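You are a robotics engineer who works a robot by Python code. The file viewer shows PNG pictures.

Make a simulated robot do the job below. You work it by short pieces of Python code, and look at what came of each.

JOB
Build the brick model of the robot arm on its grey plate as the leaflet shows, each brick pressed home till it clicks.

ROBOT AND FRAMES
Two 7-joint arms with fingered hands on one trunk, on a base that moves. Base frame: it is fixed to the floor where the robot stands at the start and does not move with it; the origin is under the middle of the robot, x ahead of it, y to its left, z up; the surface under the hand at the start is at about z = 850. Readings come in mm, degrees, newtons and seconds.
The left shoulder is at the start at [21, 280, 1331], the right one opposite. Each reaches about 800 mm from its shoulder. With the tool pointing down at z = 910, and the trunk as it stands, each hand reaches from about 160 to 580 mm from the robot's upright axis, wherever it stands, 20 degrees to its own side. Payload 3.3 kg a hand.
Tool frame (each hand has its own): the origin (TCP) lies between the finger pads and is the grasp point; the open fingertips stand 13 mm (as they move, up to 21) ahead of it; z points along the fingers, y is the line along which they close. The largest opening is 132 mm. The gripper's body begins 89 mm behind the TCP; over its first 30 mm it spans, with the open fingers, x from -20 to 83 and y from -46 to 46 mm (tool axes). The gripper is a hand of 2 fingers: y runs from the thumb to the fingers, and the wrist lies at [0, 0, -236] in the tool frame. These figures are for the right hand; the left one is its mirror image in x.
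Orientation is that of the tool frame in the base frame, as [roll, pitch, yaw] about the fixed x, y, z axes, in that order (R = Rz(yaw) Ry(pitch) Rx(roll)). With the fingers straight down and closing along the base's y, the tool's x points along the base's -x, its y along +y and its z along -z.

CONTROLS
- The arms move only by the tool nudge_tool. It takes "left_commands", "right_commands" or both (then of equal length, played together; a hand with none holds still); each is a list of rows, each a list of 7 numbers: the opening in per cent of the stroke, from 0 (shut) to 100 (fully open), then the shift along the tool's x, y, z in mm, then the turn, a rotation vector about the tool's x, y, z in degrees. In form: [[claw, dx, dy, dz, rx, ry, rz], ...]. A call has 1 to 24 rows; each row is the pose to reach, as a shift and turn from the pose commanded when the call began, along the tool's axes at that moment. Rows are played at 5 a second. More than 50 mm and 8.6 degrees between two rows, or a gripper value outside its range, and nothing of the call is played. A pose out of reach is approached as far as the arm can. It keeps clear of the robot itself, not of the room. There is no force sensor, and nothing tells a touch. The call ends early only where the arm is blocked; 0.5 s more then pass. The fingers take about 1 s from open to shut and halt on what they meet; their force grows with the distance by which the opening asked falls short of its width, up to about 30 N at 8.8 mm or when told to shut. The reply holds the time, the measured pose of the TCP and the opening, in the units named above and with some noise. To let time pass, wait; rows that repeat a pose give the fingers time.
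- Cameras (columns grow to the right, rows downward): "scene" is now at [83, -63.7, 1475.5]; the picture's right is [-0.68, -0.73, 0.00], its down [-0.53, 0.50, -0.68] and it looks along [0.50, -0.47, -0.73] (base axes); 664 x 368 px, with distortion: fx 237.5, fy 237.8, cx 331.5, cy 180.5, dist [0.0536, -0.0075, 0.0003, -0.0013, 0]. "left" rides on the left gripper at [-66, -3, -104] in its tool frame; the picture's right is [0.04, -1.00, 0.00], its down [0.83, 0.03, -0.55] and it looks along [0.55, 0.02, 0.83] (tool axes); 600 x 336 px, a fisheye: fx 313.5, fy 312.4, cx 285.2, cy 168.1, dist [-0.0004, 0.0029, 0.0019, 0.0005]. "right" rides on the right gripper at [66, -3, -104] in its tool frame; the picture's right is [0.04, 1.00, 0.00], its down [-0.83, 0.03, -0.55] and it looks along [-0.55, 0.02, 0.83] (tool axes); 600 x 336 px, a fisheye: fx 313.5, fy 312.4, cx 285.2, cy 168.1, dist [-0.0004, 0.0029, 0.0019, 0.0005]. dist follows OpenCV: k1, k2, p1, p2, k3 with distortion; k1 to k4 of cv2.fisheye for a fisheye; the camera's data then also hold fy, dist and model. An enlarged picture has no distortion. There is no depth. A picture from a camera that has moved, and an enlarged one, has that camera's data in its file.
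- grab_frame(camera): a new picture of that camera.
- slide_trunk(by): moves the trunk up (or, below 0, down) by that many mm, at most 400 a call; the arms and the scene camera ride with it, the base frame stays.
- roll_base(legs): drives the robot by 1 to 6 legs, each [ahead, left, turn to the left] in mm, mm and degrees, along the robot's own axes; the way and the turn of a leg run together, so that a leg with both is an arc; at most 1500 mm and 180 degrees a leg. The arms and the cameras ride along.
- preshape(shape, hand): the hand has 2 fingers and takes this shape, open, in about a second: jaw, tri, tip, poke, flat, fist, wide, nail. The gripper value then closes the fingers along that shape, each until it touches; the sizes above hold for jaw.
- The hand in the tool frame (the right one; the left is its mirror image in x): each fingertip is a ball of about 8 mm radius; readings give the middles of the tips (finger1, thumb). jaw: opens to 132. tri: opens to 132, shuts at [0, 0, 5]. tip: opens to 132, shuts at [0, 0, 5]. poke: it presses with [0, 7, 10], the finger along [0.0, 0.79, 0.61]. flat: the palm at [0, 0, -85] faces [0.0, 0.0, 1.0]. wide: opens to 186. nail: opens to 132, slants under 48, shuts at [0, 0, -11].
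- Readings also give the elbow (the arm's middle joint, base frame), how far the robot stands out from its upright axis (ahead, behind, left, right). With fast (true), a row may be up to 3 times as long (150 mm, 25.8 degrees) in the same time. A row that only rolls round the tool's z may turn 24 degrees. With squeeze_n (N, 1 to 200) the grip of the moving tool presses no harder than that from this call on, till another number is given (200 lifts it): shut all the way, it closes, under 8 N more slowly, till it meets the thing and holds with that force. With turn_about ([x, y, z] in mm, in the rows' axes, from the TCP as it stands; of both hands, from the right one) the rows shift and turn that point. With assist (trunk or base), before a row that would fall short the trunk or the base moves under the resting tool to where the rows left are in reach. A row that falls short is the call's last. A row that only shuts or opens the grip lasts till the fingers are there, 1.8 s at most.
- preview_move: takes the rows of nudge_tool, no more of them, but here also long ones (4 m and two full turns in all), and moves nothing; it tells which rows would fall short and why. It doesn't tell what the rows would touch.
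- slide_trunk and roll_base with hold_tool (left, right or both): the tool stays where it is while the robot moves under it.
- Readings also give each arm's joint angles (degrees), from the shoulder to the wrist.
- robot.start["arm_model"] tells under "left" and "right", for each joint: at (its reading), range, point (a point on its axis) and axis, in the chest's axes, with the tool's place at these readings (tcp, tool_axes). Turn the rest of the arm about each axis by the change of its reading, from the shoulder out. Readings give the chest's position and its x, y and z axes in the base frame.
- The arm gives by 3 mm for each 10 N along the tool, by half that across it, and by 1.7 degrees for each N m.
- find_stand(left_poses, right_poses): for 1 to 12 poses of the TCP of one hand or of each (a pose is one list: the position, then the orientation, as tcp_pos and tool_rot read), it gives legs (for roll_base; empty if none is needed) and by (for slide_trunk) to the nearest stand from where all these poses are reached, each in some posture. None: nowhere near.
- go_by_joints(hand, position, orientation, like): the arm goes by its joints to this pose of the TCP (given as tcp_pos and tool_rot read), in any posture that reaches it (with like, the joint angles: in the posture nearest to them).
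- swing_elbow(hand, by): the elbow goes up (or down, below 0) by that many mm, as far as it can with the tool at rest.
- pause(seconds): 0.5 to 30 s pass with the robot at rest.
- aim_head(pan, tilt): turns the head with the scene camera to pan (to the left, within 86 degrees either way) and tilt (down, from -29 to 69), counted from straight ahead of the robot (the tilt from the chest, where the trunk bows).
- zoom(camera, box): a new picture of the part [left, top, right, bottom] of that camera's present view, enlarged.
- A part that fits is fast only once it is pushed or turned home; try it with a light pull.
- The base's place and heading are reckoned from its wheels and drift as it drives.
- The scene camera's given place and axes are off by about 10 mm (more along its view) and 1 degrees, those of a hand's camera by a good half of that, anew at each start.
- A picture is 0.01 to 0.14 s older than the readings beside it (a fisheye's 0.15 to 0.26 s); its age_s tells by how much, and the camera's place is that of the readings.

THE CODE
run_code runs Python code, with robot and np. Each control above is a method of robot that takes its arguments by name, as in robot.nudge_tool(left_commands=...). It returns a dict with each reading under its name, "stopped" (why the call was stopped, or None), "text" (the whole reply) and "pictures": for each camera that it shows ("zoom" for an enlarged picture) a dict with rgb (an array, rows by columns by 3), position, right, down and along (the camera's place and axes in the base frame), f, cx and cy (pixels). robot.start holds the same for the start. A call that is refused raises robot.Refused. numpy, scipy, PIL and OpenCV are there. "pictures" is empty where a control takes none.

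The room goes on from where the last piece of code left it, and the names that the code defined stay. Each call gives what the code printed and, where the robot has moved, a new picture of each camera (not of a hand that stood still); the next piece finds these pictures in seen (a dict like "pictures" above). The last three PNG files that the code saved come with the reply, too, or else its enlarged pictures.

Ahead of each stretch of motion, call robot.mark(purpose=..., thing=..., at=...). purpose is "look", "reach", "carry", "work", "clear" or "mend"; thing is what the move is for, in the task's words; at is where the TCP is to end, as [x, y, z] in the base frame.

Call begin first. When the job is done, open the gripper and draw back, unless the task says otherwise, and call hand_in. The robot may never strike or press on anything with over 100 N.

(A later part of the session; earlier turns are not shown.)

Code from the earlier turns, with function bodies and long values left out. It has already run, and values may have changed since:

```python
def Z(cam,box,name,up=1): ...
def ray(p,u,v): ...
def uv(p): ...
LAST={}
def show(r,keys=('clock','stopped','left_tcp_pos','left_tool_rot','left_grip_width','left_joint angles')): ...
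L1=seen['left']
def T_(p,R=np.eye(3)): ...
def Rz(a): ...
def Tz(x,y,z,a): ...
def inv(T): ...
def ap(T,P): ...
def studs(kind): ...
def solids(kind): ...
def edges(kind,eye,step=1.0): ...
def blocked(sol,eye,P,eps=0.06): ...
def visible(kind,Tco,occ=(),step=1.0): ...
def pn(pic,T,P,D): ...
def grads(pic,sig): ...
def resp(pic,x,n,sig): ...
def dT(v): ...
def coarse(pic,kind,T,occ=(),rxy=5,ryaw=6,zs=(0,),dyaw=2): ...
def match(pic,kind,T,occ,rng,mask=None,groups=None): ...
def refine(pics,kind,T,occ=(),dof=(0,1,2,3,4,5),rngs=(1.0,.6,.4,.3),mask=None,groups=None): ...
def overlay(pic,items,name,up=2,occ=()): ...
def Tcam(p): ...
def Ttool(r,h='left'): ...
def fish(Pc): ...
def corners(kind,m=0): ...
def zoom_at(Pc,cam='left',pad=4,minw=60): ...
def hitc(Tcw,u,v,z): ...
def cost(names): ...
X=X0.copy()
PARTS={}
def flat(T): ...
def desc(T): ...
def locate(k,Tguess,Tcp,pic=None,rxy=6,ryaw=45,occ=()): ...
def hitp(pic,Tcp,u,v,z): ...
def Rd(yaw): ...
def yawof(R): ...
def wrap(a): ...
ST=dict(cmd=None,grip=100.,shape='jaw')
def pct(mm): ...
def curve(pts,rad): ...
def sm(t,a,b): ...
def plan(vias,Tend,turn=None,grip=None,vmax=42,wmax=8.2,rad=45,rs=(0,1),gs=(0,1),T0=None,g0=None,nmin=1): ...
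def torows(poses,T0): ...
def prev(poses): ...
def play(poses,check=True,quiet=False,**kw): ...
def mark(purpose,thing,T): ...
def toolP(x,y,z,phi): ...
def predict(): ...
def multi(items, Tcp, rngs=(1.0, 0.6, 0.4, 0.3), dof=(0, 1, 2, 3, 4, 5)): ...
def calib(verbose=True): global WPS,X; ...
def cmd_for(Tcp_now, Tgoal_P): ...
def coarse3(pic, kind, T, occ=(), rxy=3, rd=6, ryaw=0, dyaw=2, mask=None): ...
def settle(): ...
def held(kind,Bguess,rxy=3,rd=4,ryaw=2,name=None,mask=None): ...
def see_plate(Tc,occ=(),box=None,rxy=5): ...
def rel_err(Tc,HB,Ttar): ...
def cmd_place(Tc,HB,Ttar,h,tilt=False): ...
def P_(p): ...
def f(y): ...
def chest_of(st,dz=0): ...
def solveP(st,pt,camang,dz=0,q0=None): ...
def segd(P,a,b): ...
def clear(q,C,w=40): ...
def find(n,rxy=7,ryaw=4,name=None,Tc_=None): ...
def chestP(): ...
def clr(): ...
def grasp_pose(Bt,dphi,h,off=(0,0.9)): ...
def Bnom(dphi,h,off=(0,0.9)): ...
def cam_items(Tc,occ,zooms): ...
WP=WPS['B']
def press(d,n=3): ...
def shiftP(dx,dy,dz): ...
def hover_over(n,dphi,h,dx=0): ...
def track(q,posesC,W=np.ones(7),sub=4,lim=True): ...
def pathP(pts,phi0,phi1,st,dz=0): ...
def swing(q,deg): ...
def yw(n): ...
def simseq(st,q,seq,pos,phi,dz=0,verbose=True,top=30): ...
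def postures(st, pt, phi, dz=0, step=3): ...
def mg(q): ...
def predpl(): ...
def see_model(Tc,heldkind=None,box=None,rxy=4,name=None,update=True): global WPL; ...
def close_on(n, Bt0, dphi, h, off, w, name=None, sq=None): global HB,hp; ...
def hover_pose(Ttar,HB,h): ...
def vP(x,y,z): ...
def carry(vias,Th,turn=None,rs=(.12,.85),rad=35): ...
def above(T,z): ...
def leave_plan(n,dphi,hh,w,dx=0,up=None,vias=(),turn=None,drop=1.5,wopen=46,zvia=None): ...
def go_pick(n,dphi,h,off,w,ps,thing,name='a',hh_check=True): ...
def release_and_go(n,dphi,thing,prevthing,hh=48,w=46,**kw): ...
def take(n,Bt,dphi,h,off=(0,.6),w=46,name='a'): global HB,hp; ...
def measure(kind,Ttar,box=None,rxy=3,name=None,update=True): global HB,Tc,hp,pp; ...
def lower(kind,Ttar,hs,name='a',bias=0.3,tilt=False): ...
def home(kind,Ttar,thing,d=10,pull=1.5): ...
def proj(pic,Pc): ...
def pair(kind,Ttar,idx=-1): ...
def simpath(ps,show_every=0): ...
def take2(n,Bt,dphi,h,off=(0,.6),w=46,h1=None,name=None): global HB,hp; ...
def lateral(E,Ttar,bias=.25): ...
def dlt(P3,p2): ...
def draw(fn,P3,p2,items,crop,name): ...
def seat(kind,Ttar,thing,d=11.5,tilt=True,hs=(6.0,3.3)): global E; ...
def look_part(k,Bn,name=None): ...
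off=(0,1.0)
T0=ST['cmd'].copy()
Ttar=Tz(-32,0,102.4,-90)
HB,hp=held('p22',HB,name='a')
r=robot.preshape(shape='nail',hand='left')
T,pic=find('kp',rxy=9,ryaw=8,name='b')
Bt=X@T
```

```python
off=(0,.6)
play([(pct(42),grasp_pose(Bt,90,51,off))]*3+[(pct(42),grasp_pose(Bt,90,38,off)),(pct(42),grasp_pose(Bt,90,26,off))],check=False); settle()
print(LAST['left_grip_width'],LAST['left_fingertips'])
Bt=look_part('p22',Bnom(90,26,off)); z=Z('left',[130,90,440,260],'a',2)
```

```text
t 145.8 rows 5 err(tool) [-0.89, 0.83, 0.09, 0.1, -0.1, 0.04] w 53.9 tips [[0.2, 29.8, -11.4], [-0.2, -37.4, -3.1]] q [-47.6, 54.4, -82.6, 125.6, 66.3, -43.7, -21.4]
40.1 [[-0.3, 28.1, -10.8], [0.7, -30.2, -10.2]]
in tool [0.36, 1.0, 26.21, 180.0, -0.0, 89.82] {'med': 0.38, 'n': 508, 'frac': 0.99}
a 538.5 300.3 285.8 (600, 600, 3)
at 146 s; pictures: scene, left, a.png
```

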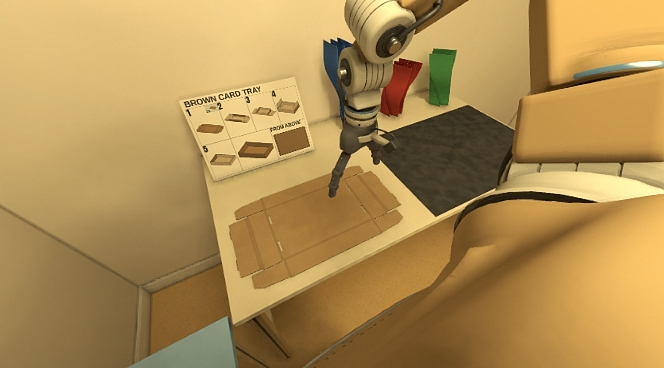

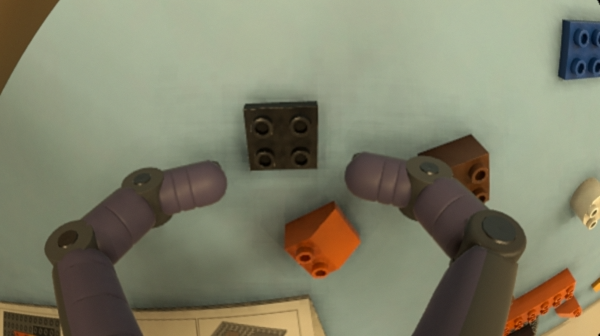

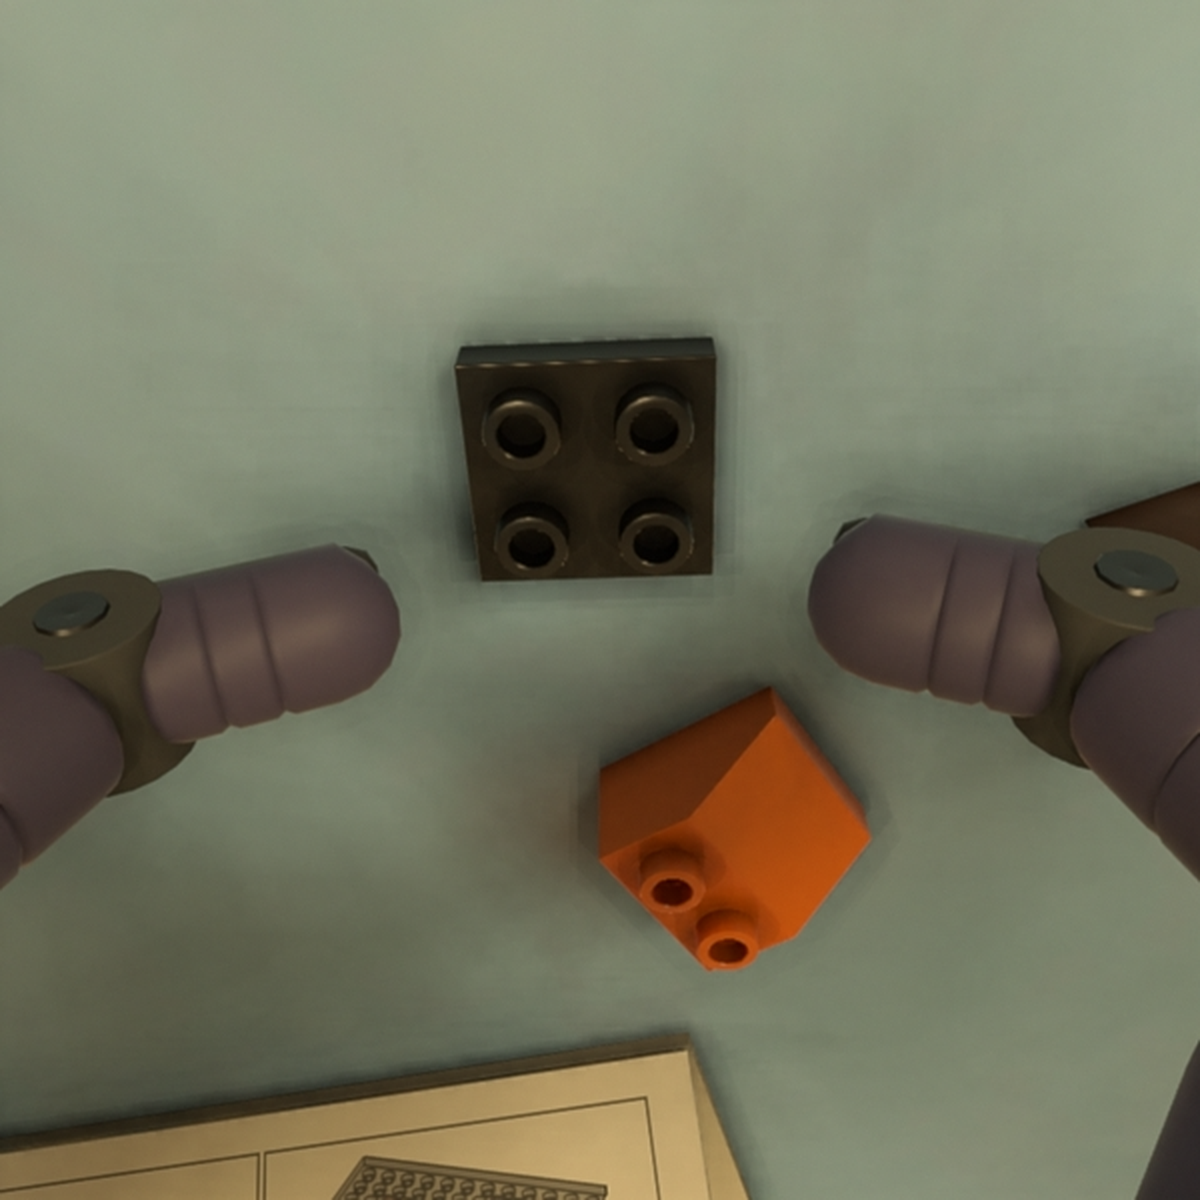

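```python
def tool_hit(pic,u,v,x):
    p=dict(pic); p['position']=X[:3,3]; p['right'],p['down'],p['along']=X[:3,0],X[:3,1],X[:3,2]; o,d=ray(p,u,v); return (o+d*(x-o[0])/d[0]).round(1)
for x in (-10,-12):
    print([tool_hit(z,u/2,v/2,x) for u,v in [(1135,572),(1040,572),(1135,528),(70,612),(160,600)]],[tool_hit(L1,u,v,x-1) for u,v in [(497,228),(68,237)]])
print('nail corners',[[tool_hit(z,u/2,v/2,x) for u,v in [(367,550),(378,570),(845,522),(832,545)]] for x in (-3,-5)])
T,pic=find('br2',rxy=6,ryaw=3); print((ap(X@T,corners('b22'))[::2]).round(1))
PARTS['br2']=('b22',flat(inv(predict())@T)); PARTS['br2'][1][2,3]=0
```

```text
[array([-10. , -49.3, -20.5]), array([-10. , -41. , -20.1]), array([-10. , -52.3, -13.1]), array([-10. ,  47.6, -22.2]), array([-10. ,  39.8, -20.7])] [array([-11. , -58.7, -51.8]), array([-11. ,  61. , -52.2])]
[array([-12. , -47.7, -23.5]), array([-12. , -39.7, -23. ]), array([-12. , -50.6, -16.3]), array([-12. ,  45.8, -25.1]), array([-12. ,  38.2, -23.6])] [array([-13. , -56.7, -53.6]), array([-13. ,  58.6, -54. ])]
nail corners [[array([-3. , 25.2, -1.8]), array([-3. , 23.3, -5.9]), array([ -3. , -27.8,   1.1]), array([ -3. , -25.5,  -3.6])], [array([-5. , 24.3, -5. ]), array([-5. , 22.4, -9. ]), array([ -5. , -27. ,  -2.2]), array([ -5. , -24.9,  -6.7])]]
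br2 [-32.88, -321.22, -1.5, -0.0, 0.0, -11.51] moved [ 0.3  5.1 -1.5] {'med': 0.21, 'n': 282, 'frac': 0.47}
[[   1.6  -96.4   27. ]
 [  31.5 -107.9   27. ]
 [  13.2  -66.5   27. ]
 [  43.   -78.1   26.9]]
at 146 s; pictures: 422_zoom.png
```

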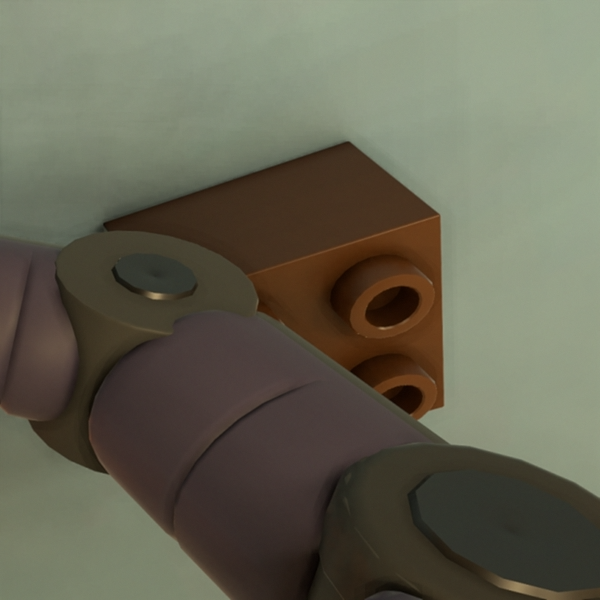

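```python
off=(0,-0.2)
Tg=grasp_pose(Bt,90,-2.6,off); ps=plan([],Tg,vmax=10); play(ps); settle(); Bt=look_part('p22',Bnom(90,-1.5,off)); print(LAST['left_grip_width'],LAST['left_fingertips']); z=Z('left',[180,130,390,250],'a',2)
```

```text
t 147.9 rows 5 err(tool) [-2.0, 1.42, -0.63, 0.1, -0.1, 0.21] w 40.4 tips [[0.5, 28.6, -11.5], [0.1, -28.8, -10.6]] q [-43.6, 53.3, -81.7, 119.3, 57.9, -45.0, -12.8]
in tool [0.09, -1.86, -2.62, 180.0, -0.0, 89.82] {'med': 0.38, 'n': 498, 'frac': 1.0}
40.4 [[0.5, 28.6, -11.5], [0.1, -28.8, -10.6]]
a 840.9 300.4 235.9 (600, 600, 3)
at 148 s; pictures: scene, left, a.png
```

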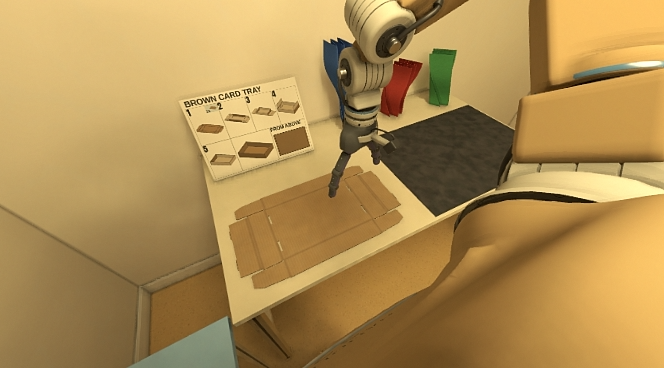

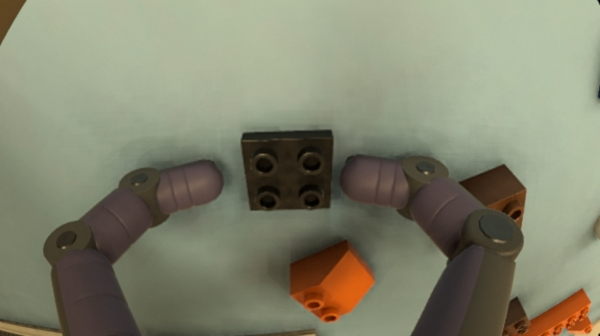

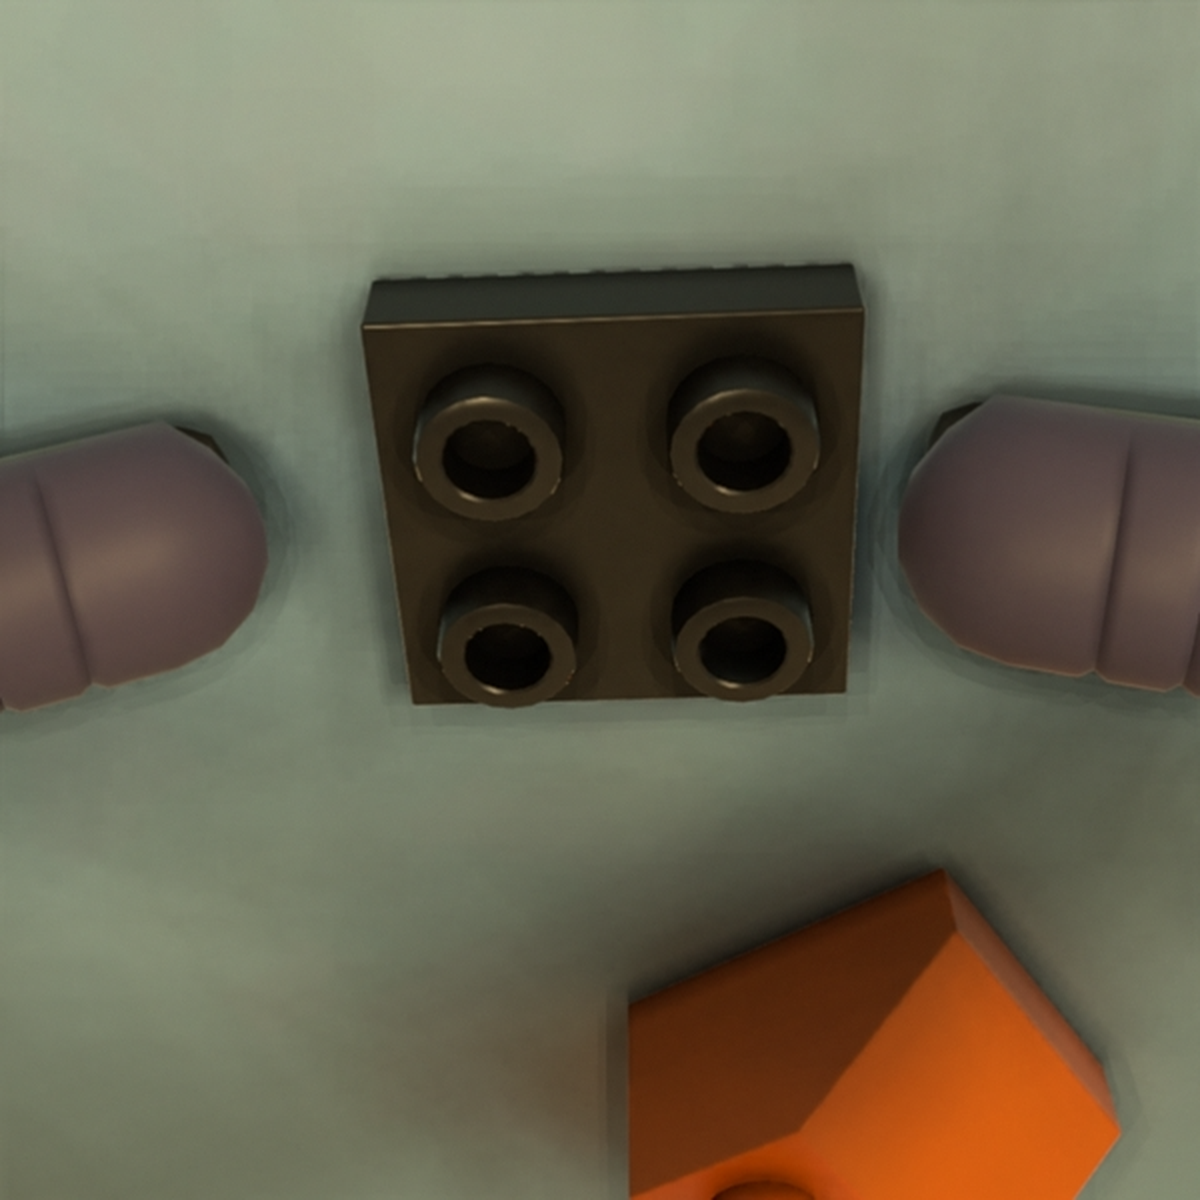

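```python
import inspect
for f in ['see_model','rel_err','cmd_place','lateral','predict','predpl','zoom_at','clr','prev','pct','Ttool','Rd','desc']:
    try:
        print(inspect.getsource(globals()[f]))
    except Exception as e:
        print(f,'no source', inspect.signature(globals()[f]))
print({k:v for k,v in LAST.items() if k.startswith('left')})
Bt=look_part('p22',Bnom(90,-2.6,(0,-1.8)),name='a')
print(desc(inv(WP)@ST['cmd']), desc(inv(ST['cmd'])@Ttool(LAST)))
from PIL import Image
Image.fromarray(robot.grab_frame(camera='left')['pictures']['left']['rgb']).resize((1200,672)).save('b.png')
Image.fromarray(robot.grab_frame(camera='scene')['pictures']['scene']['rgb']).resize((1328,736)).save('c.png')
```

```text
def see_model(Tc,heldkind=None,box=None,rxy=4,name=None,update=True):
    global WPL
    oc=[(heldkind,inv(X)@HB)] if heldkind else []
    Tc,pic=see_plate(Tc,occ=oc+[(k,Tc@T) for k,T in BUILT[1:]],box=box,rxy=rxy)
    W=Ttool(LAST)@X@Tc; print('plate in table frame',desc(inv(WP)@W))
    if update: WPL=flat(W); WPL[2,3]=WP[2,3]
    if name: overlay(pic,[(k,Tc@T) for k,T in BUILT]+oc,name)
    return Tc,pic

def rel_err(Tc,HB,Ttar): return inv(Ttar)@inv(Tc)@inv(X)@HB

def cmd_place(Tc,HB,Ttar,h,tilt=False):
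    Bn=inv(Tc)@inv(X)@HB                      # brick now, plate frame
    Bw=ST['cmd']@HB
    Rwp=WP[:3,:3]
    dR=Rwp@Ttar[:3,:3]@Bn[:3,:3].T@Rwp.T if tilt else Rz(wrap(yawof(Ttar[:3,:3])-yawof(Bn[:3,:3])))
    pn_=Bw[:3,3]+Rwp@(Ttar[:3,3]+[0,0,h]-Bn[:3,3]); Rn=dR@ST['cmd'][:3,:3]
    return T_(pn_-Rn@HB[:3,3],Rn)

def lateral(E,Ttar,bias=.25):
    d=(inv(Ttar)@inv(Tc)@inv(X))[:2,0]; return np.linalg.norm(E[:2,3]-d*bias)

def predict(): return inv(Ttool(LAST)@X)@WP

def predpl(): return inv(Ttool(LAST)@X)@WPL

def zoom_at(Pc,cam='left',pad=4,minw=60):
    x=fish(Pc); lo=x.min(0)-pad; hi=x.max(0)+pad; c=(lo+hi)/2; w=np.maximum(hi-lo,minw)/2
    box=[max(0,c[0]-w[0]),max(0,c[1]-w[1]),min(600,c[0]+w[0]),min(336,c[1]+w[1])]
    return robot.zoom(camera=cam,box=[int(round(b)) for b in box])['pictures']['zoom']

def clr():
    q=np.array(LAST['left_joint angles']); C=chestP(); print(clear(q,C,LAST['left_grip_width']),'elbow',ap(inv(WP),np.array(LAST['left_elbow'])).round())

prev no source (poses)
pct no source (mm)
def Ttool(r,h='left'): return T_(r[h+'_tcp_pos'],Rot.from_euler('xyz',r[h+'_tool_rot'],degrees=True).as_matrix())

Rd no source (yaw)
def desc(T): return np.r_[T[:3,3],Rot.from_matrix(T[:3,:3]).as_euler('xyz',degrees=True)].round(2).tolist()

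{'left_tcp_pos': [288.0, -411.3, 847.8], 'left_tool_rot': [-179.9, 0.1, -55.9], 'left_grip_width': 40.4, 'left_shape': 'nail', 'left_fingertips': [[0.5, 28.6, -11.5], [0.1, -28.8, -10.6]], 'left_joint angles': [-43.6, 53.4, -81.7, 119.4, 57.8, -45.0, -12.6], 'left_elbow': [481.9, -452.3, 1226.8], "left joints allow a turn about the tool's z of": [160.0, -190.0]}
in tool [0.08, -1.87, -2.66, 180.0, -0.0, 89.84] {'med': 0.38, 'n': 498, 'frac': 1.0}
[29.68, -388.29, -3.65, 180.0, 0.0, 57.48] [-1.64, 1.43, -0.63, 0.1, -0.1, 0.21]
at 148 s; pictures: a.png, b.png, c.png
```

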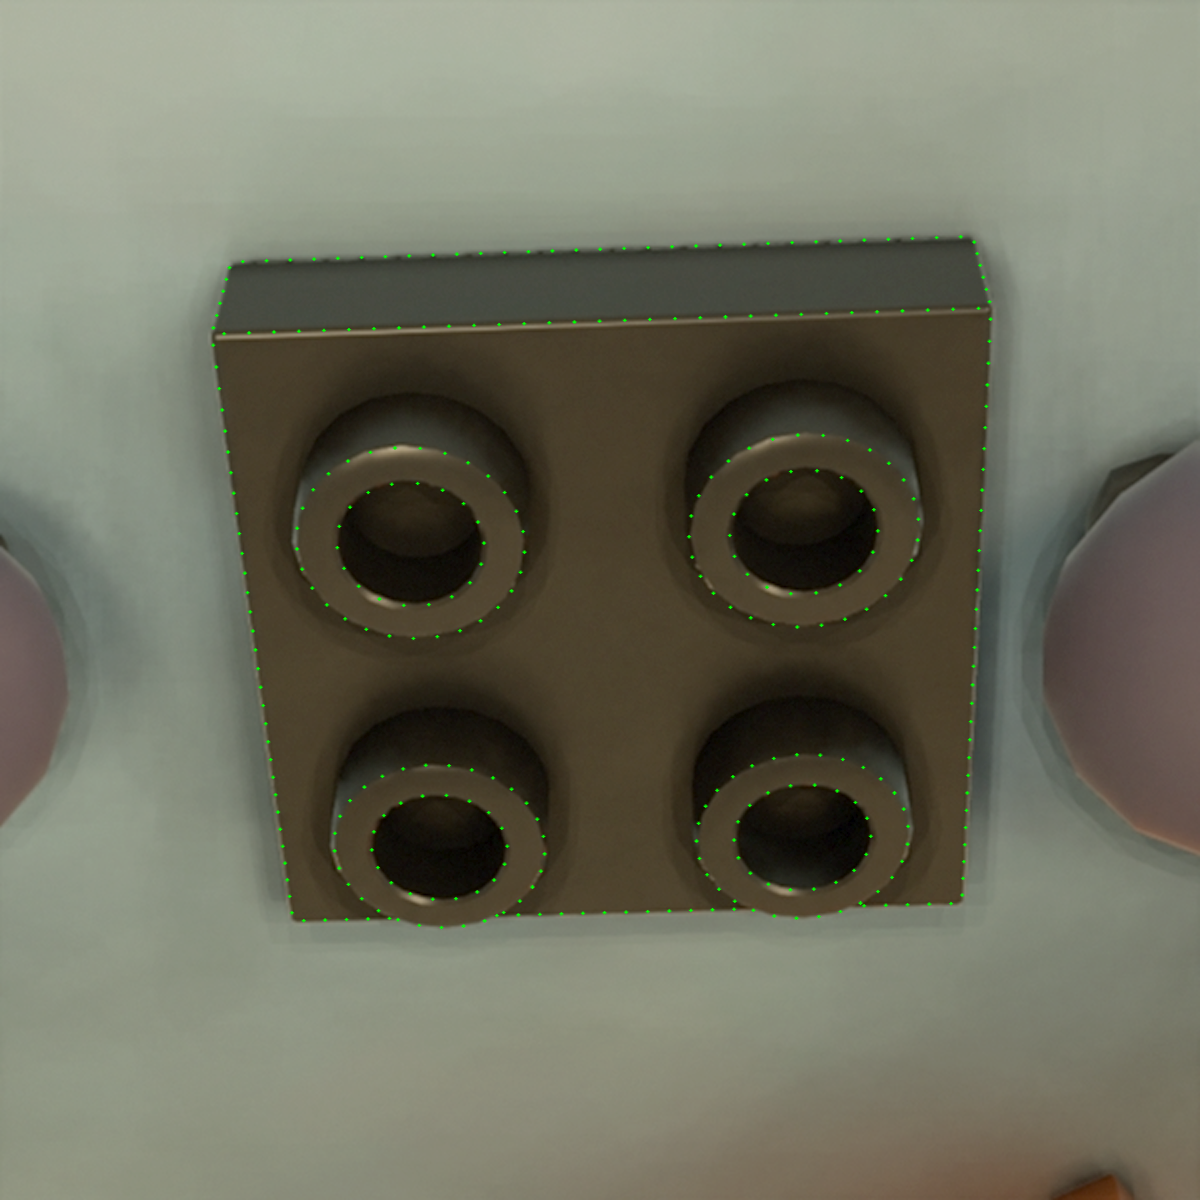

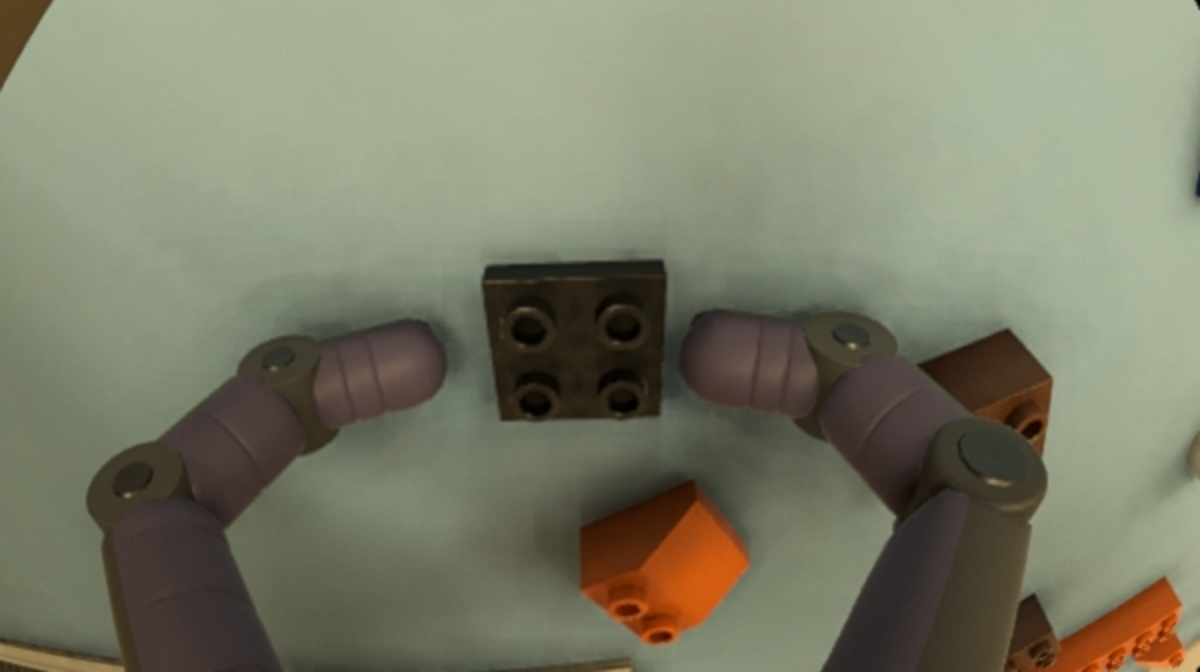

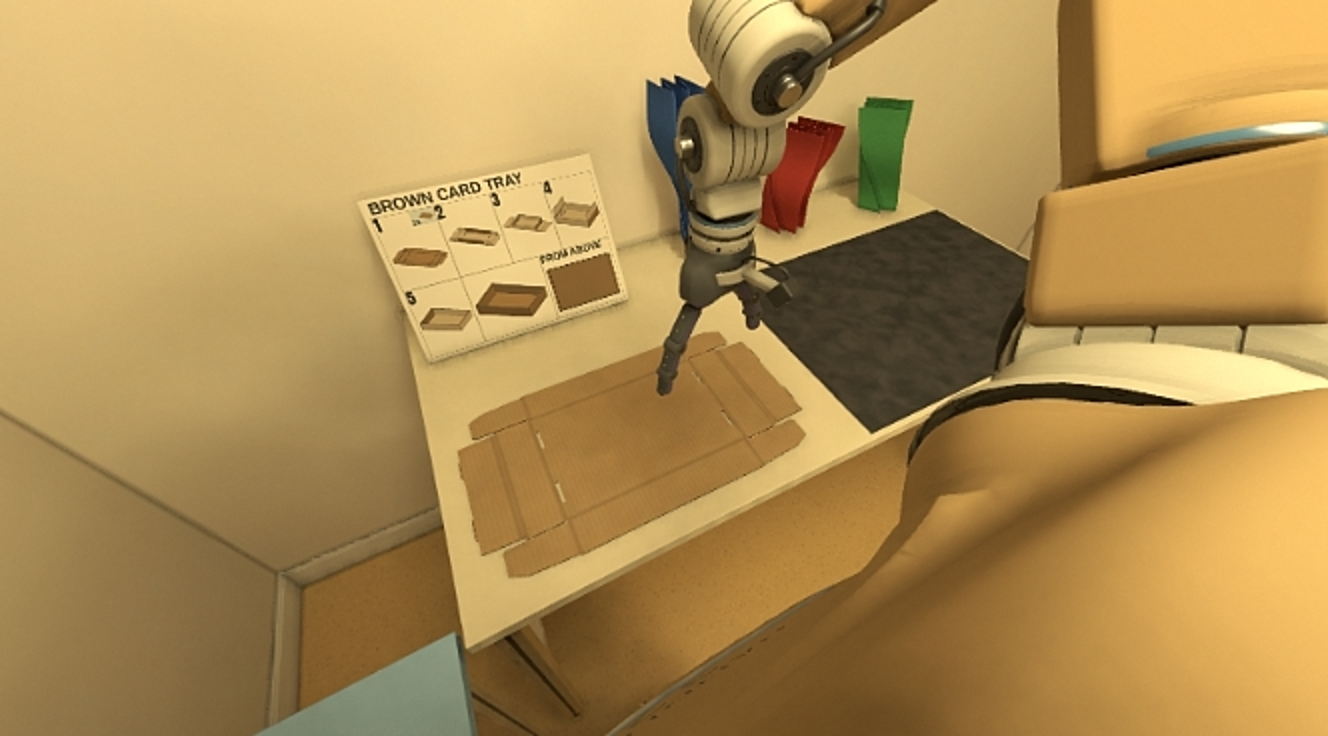

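```python
Tg=grasp_pose(Bt,90,-4.0,(0,-0.2))
print(desc(inv(ST['cmd'])@Tg))
play([(ST['grip'],Tg),(ST['grip'],Tg)],check=False)
r=play([(0,Tg),(0,Tg)],check=False,squeeze_n=6); settle()
print({k:v for k,v in LAST.items() if k.startswith('left')})
HB,hp=held('p22',Bnom(90,-3,(0,-0.2)),name='a')
Image.fromarray(robot.grab_frame(camera='left')['pictures']['left']['rgb']).resize((1200,672)).save('b.png')
```

```text
[0.08, -1.67, 1.34, 0.0, 0.0, -0.16]
t 149.1 rows 2 err(tool) [0.48, 1.82, -1.87, 0.1, -0.1, -0.02] w 41.1 tips [[0.5, 28.6, -11.5], [0.1, -28.8, -10.6]] q [-43.6, 53.8, -81.7, 119.2, 57.2, -44.6, -11.3]
t 150.0 rows 2 err(tool) [0.17, 2.09, -1.37, 0.2, -0.2, -0.02] w 29.1 tips [[-0.1, 20.4, -11.8], [0.2, -25.1, -11.0]] q [-43.6, 53.7, -81.7, 119.1, 57.2, -44.8, -11.4]
{'left_tcp_pos': [290.8, -411.6, 847.0], 'left_tool_rot': [-179.9, 0.2, -55.5], 'left_grip_width': 28.0, 'left_shape': 'nail', 'left_fingertips': [[0.2, 20.4, -12.1], [-0.1, -23.3, -12.5]], 'left_joint angles': [-43.6, 53.7, -81.7, 119.0, 57.2, -44.8, -11.3], 'left_elbow': [481.9, -451.6, 1230.7], "left joints allow a turn about the tool's z of": [160.0, -190.0]}
held in tool [-0.52, -0.36, -3.74, -179.74, 0.12, 90.44] {'med': 0.45, 'n': 489, 'frac': 0.98}
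at 151 s; pictures: scene, left, a.png, b.png
```

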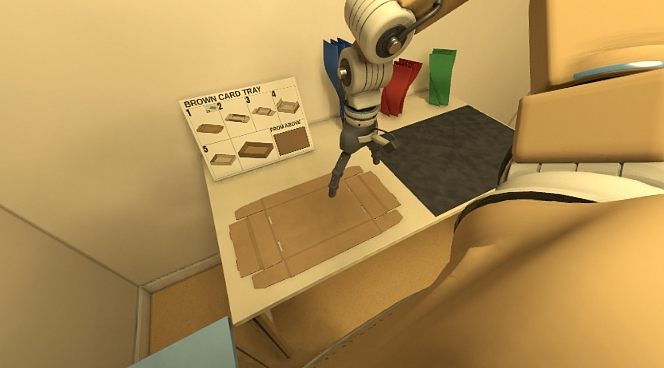

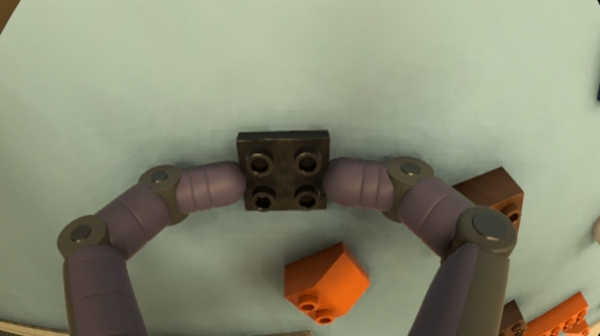

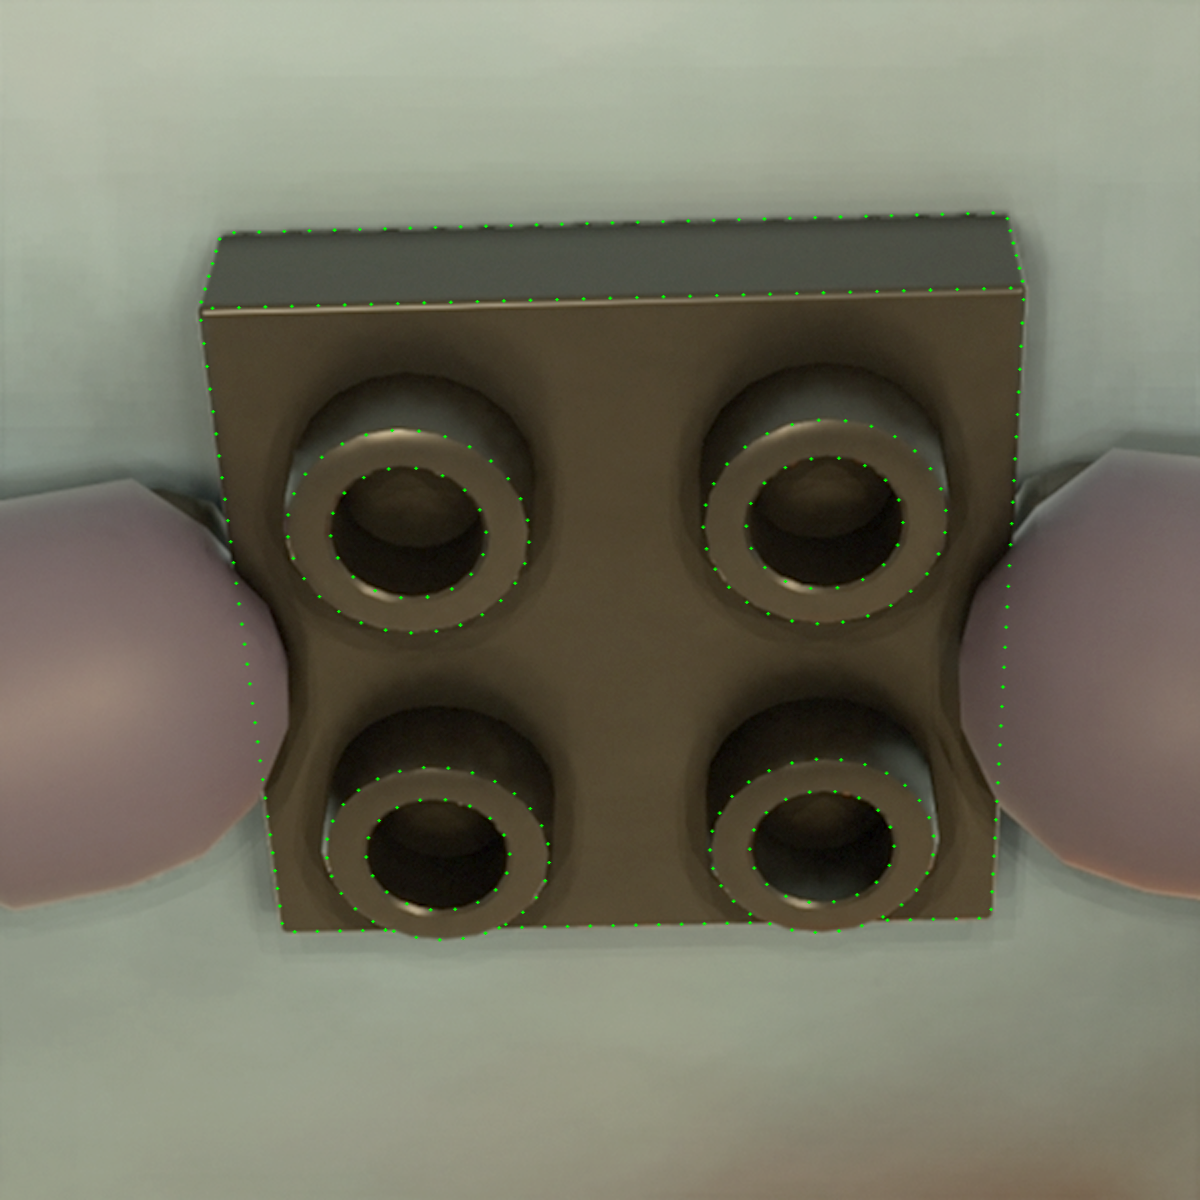

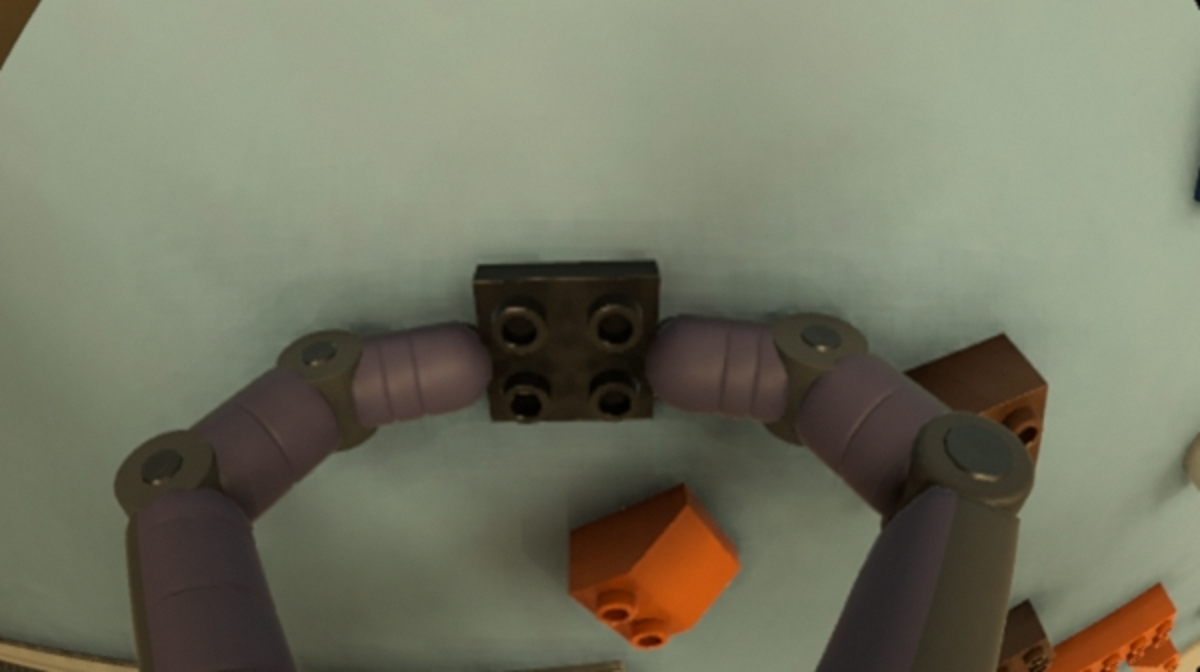

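```python
Th=hover_pose(Ttar,HB,9)
mark('carry','black 2x2 plate',Th)
T0=ST['cmd'].copy()
play([(0,T_([0,0,z])@T0) for z in (6,14,22,30)],check=False); settle()
print({k:v for k,v in LAST.items() if k in('left_grip_width','left_fingertips')})
HB,hp=held('p22',HB,name='a',rd=8,ryaw=4)
```

```text
t 151.8 rows 4 err(tool) [-0.97, 0.21, -0.27, 0.1, -0.2, -0.02] w 24.7 tips [[0.2, 19.9, -10.8], [-0.1, -21.8, -10.9]] q [-47.8, 54.8, -82.1, 125.6, 65.4, -43.7, -20.2]
{'left_grip_width': 24.7, 'left_fingertips': [[0.2, 19.9, -10.8], [-0.1, -21.8, -10.9]]}
held in tool [-0.65, -0.06, 0.19, -179.88, -0.44, 90.38] {'med': 0.58, 'n': 468, 'frac': 0.93}
at 152 s; pictures: scene, left, a.png
```

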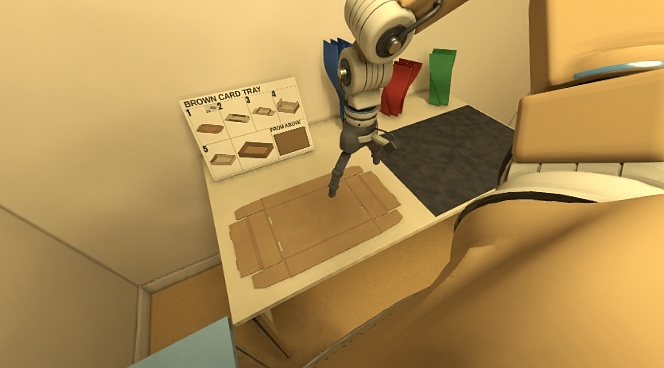

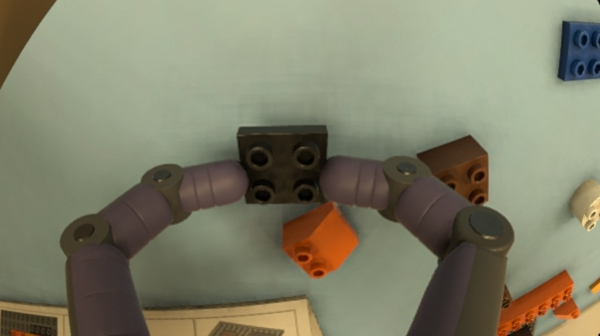

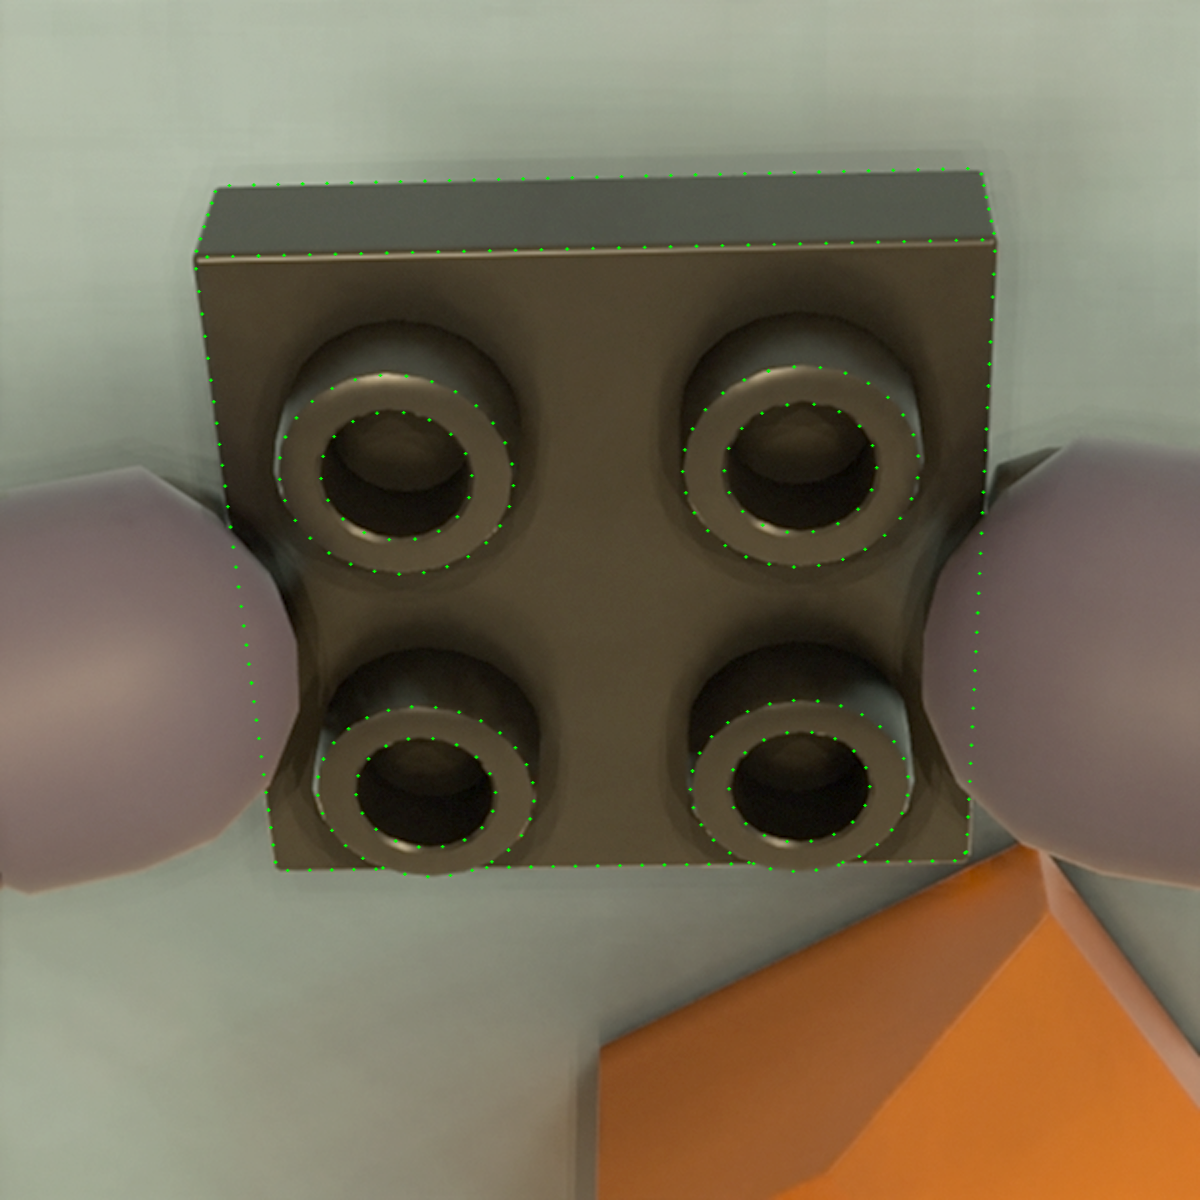

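```python
r=robot.pause(seconds=1.0); LAST.update({k:v for k,v in r.items() if k!='pictures'})
print({k:v for k,v in LAST.items() if k in('left_grip_width','left_fingertips')})
HB,hp=held('p22',HB,name='a',rd=4,ryaw=2)
print(desc(Ttar), desc(inv(WP)@hover_pose(Ttar,HB,9)))
```

```text
{'left_grip_width': 24.7, 'left_fingertips': [[0.2, 19.9, -10.8], [-0.1, -21.8, -10.9]]}
held in tool [-0.65, -0.06, 0.21, -179.89, -0.45, 90.35] {'med': 0.6, 'n': 470, 'frac': 0.94}
[-32.0, 0.0, 102.4, 0.0, 0.0, -90.0] [-30.39, -0.63, 111.61, 180.0, 0.0, 0.6]
at 153 s; pictures: scene, a.png
```

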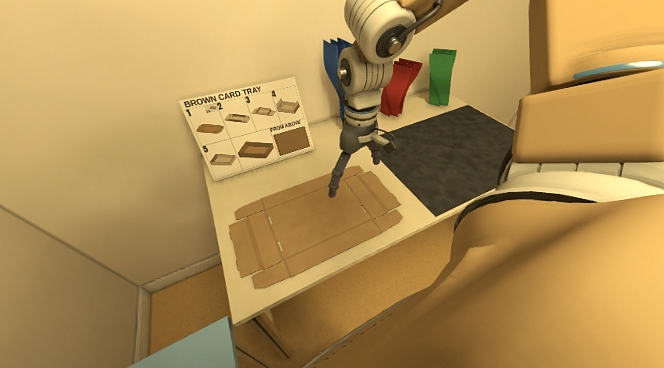

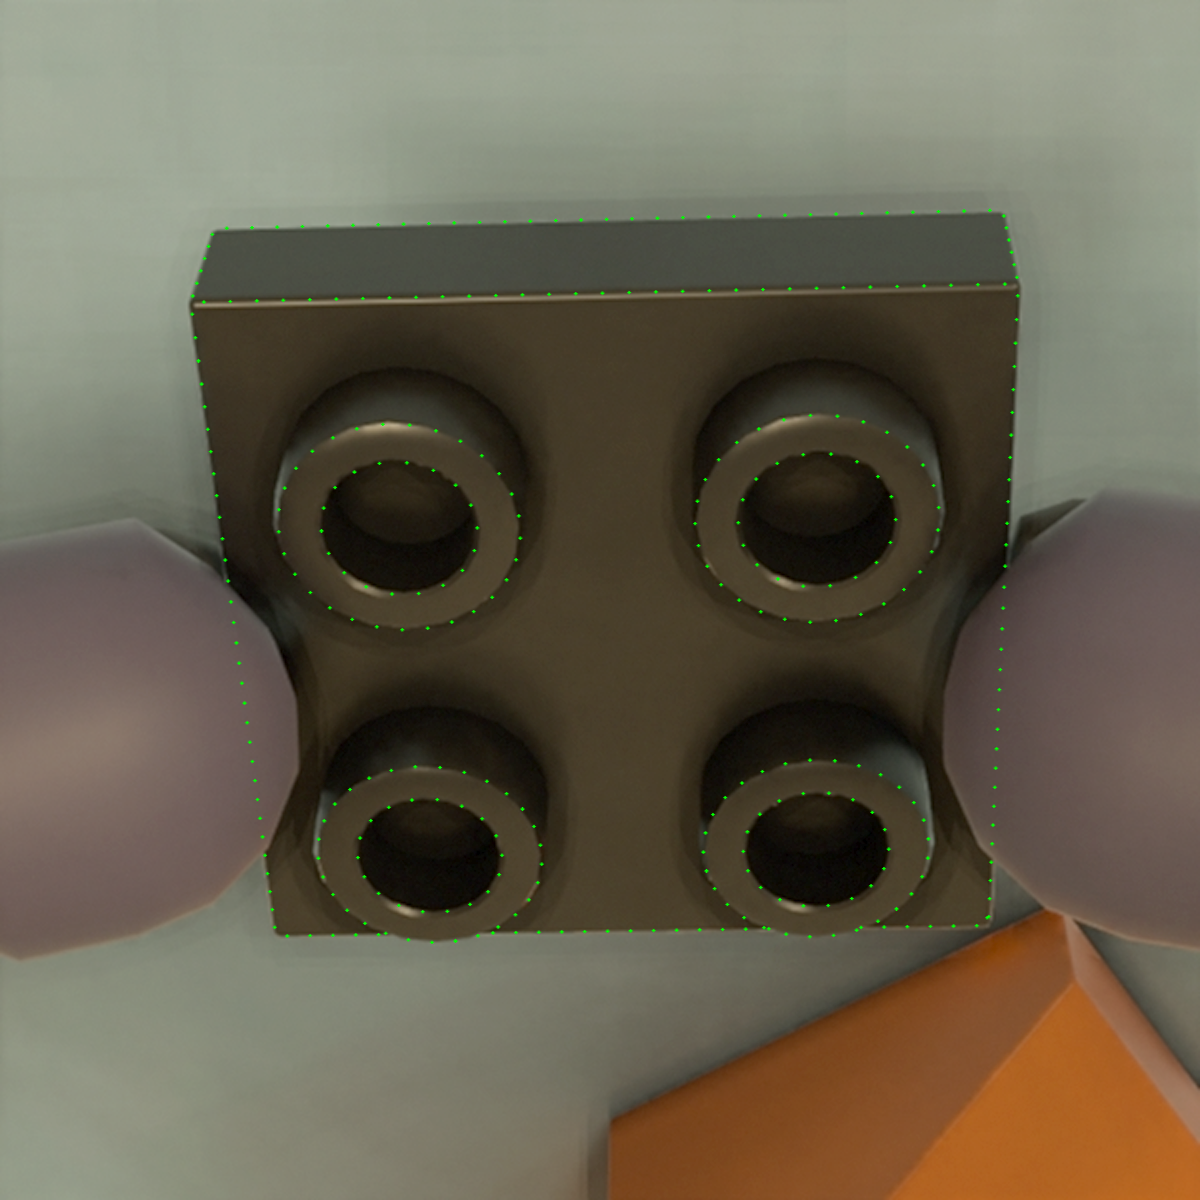

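```python
PARTS.pop('kp')
Th=hover_pose(Ttar,HB,9)
ps=plan([vP(5,-360,70),vP(-30,-90,135),above(Th,135)],Th,rs=(.12,.85),rad=35,vmax=32)
print(len(ps)); simpath(ps,2)
```

```text
16
     [  23. -381.   35.] [-49, 57, -82, 128, 67, -43, -21] 0.0 leaflet f2b 117, wall upper 230
     [   4. -346.   71.] [-54, 67, -85, 133, 69, -36, -22] 0.0 leaflet f1b 112, wall upper 194
     [  -4. -287.   88.] [-54, 82, -87, 132, 62, -29, -15] 0.0 leaflet f1b 91, wall upper 153
     [ -12. -228.  102.] [-54, 94, -88, 127, 57, -20, -10] 0.0 leaflet f1b 86, wall upper 133
     [ -20. -168.  116.] [-55, 102, -88, 119, 55, -11, -6] 0.0 leaflet hand 93, wall upper 126
     [ -27. -109.  130.] [-56, 106, -89, 108, 55, -2, -4] 0.0 leaflet hand 112, wall upper 124
     [-30. -47. 135.] [-56, 106, -89, 94, 55, 7, -2] 0.0 leaflet hand 137, wall f2 84
     [-30.  -1. 122.] [-54, 102, -85, 79, 51, 14, 4] 0.0 leaflet hand 164, wall f2 38
at 153 s; pictures: none, as the robot has not moved
```

```python
mark('carry','black 2x2 plate',Th)
play(ps); r=robot.pause(seconds=0.8); LAST.update({k:v for k,v in r.items() if k!='pictures'}); clr()
E=measure('p22',Ttar,name='a',rxy=5)
```

```text
t 156.9 rows 16 err(tool) [0.76, -0.71, 3.13, -0.1, -0.2, -0.37] w 24.9 tips [[0.2, 19.9, -10.8], [-0.1, -21.8, -10.9]] q [-45.8, 100.0, -89.0, 78.2, 46.8, 15.2, 1.4]
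leaflet hand 167, wall f2 37 elbow [115. -85. 539.]
plate {'med': 0.21, 'n': 1043, 'frac': 0.81} f 731.9
plate in table frame [1.3, -1.39, -0.33, 0.05, 0.06, 0.02]
held in tool [-0.78, -0.12, 0.46, -179.75, -0.23, 90.31] {'med': 0.49, 'n': 473, 'frac': 0.94}
>>> brick rel target [-1.12, 0.07, 6.22, 0.01, 0.18, 0.64]  cmd-read [0.68, -0.13, 2.83, 0.0, -0.3, -0.37]
at 158 s; pictures: scene, left, a.png
```

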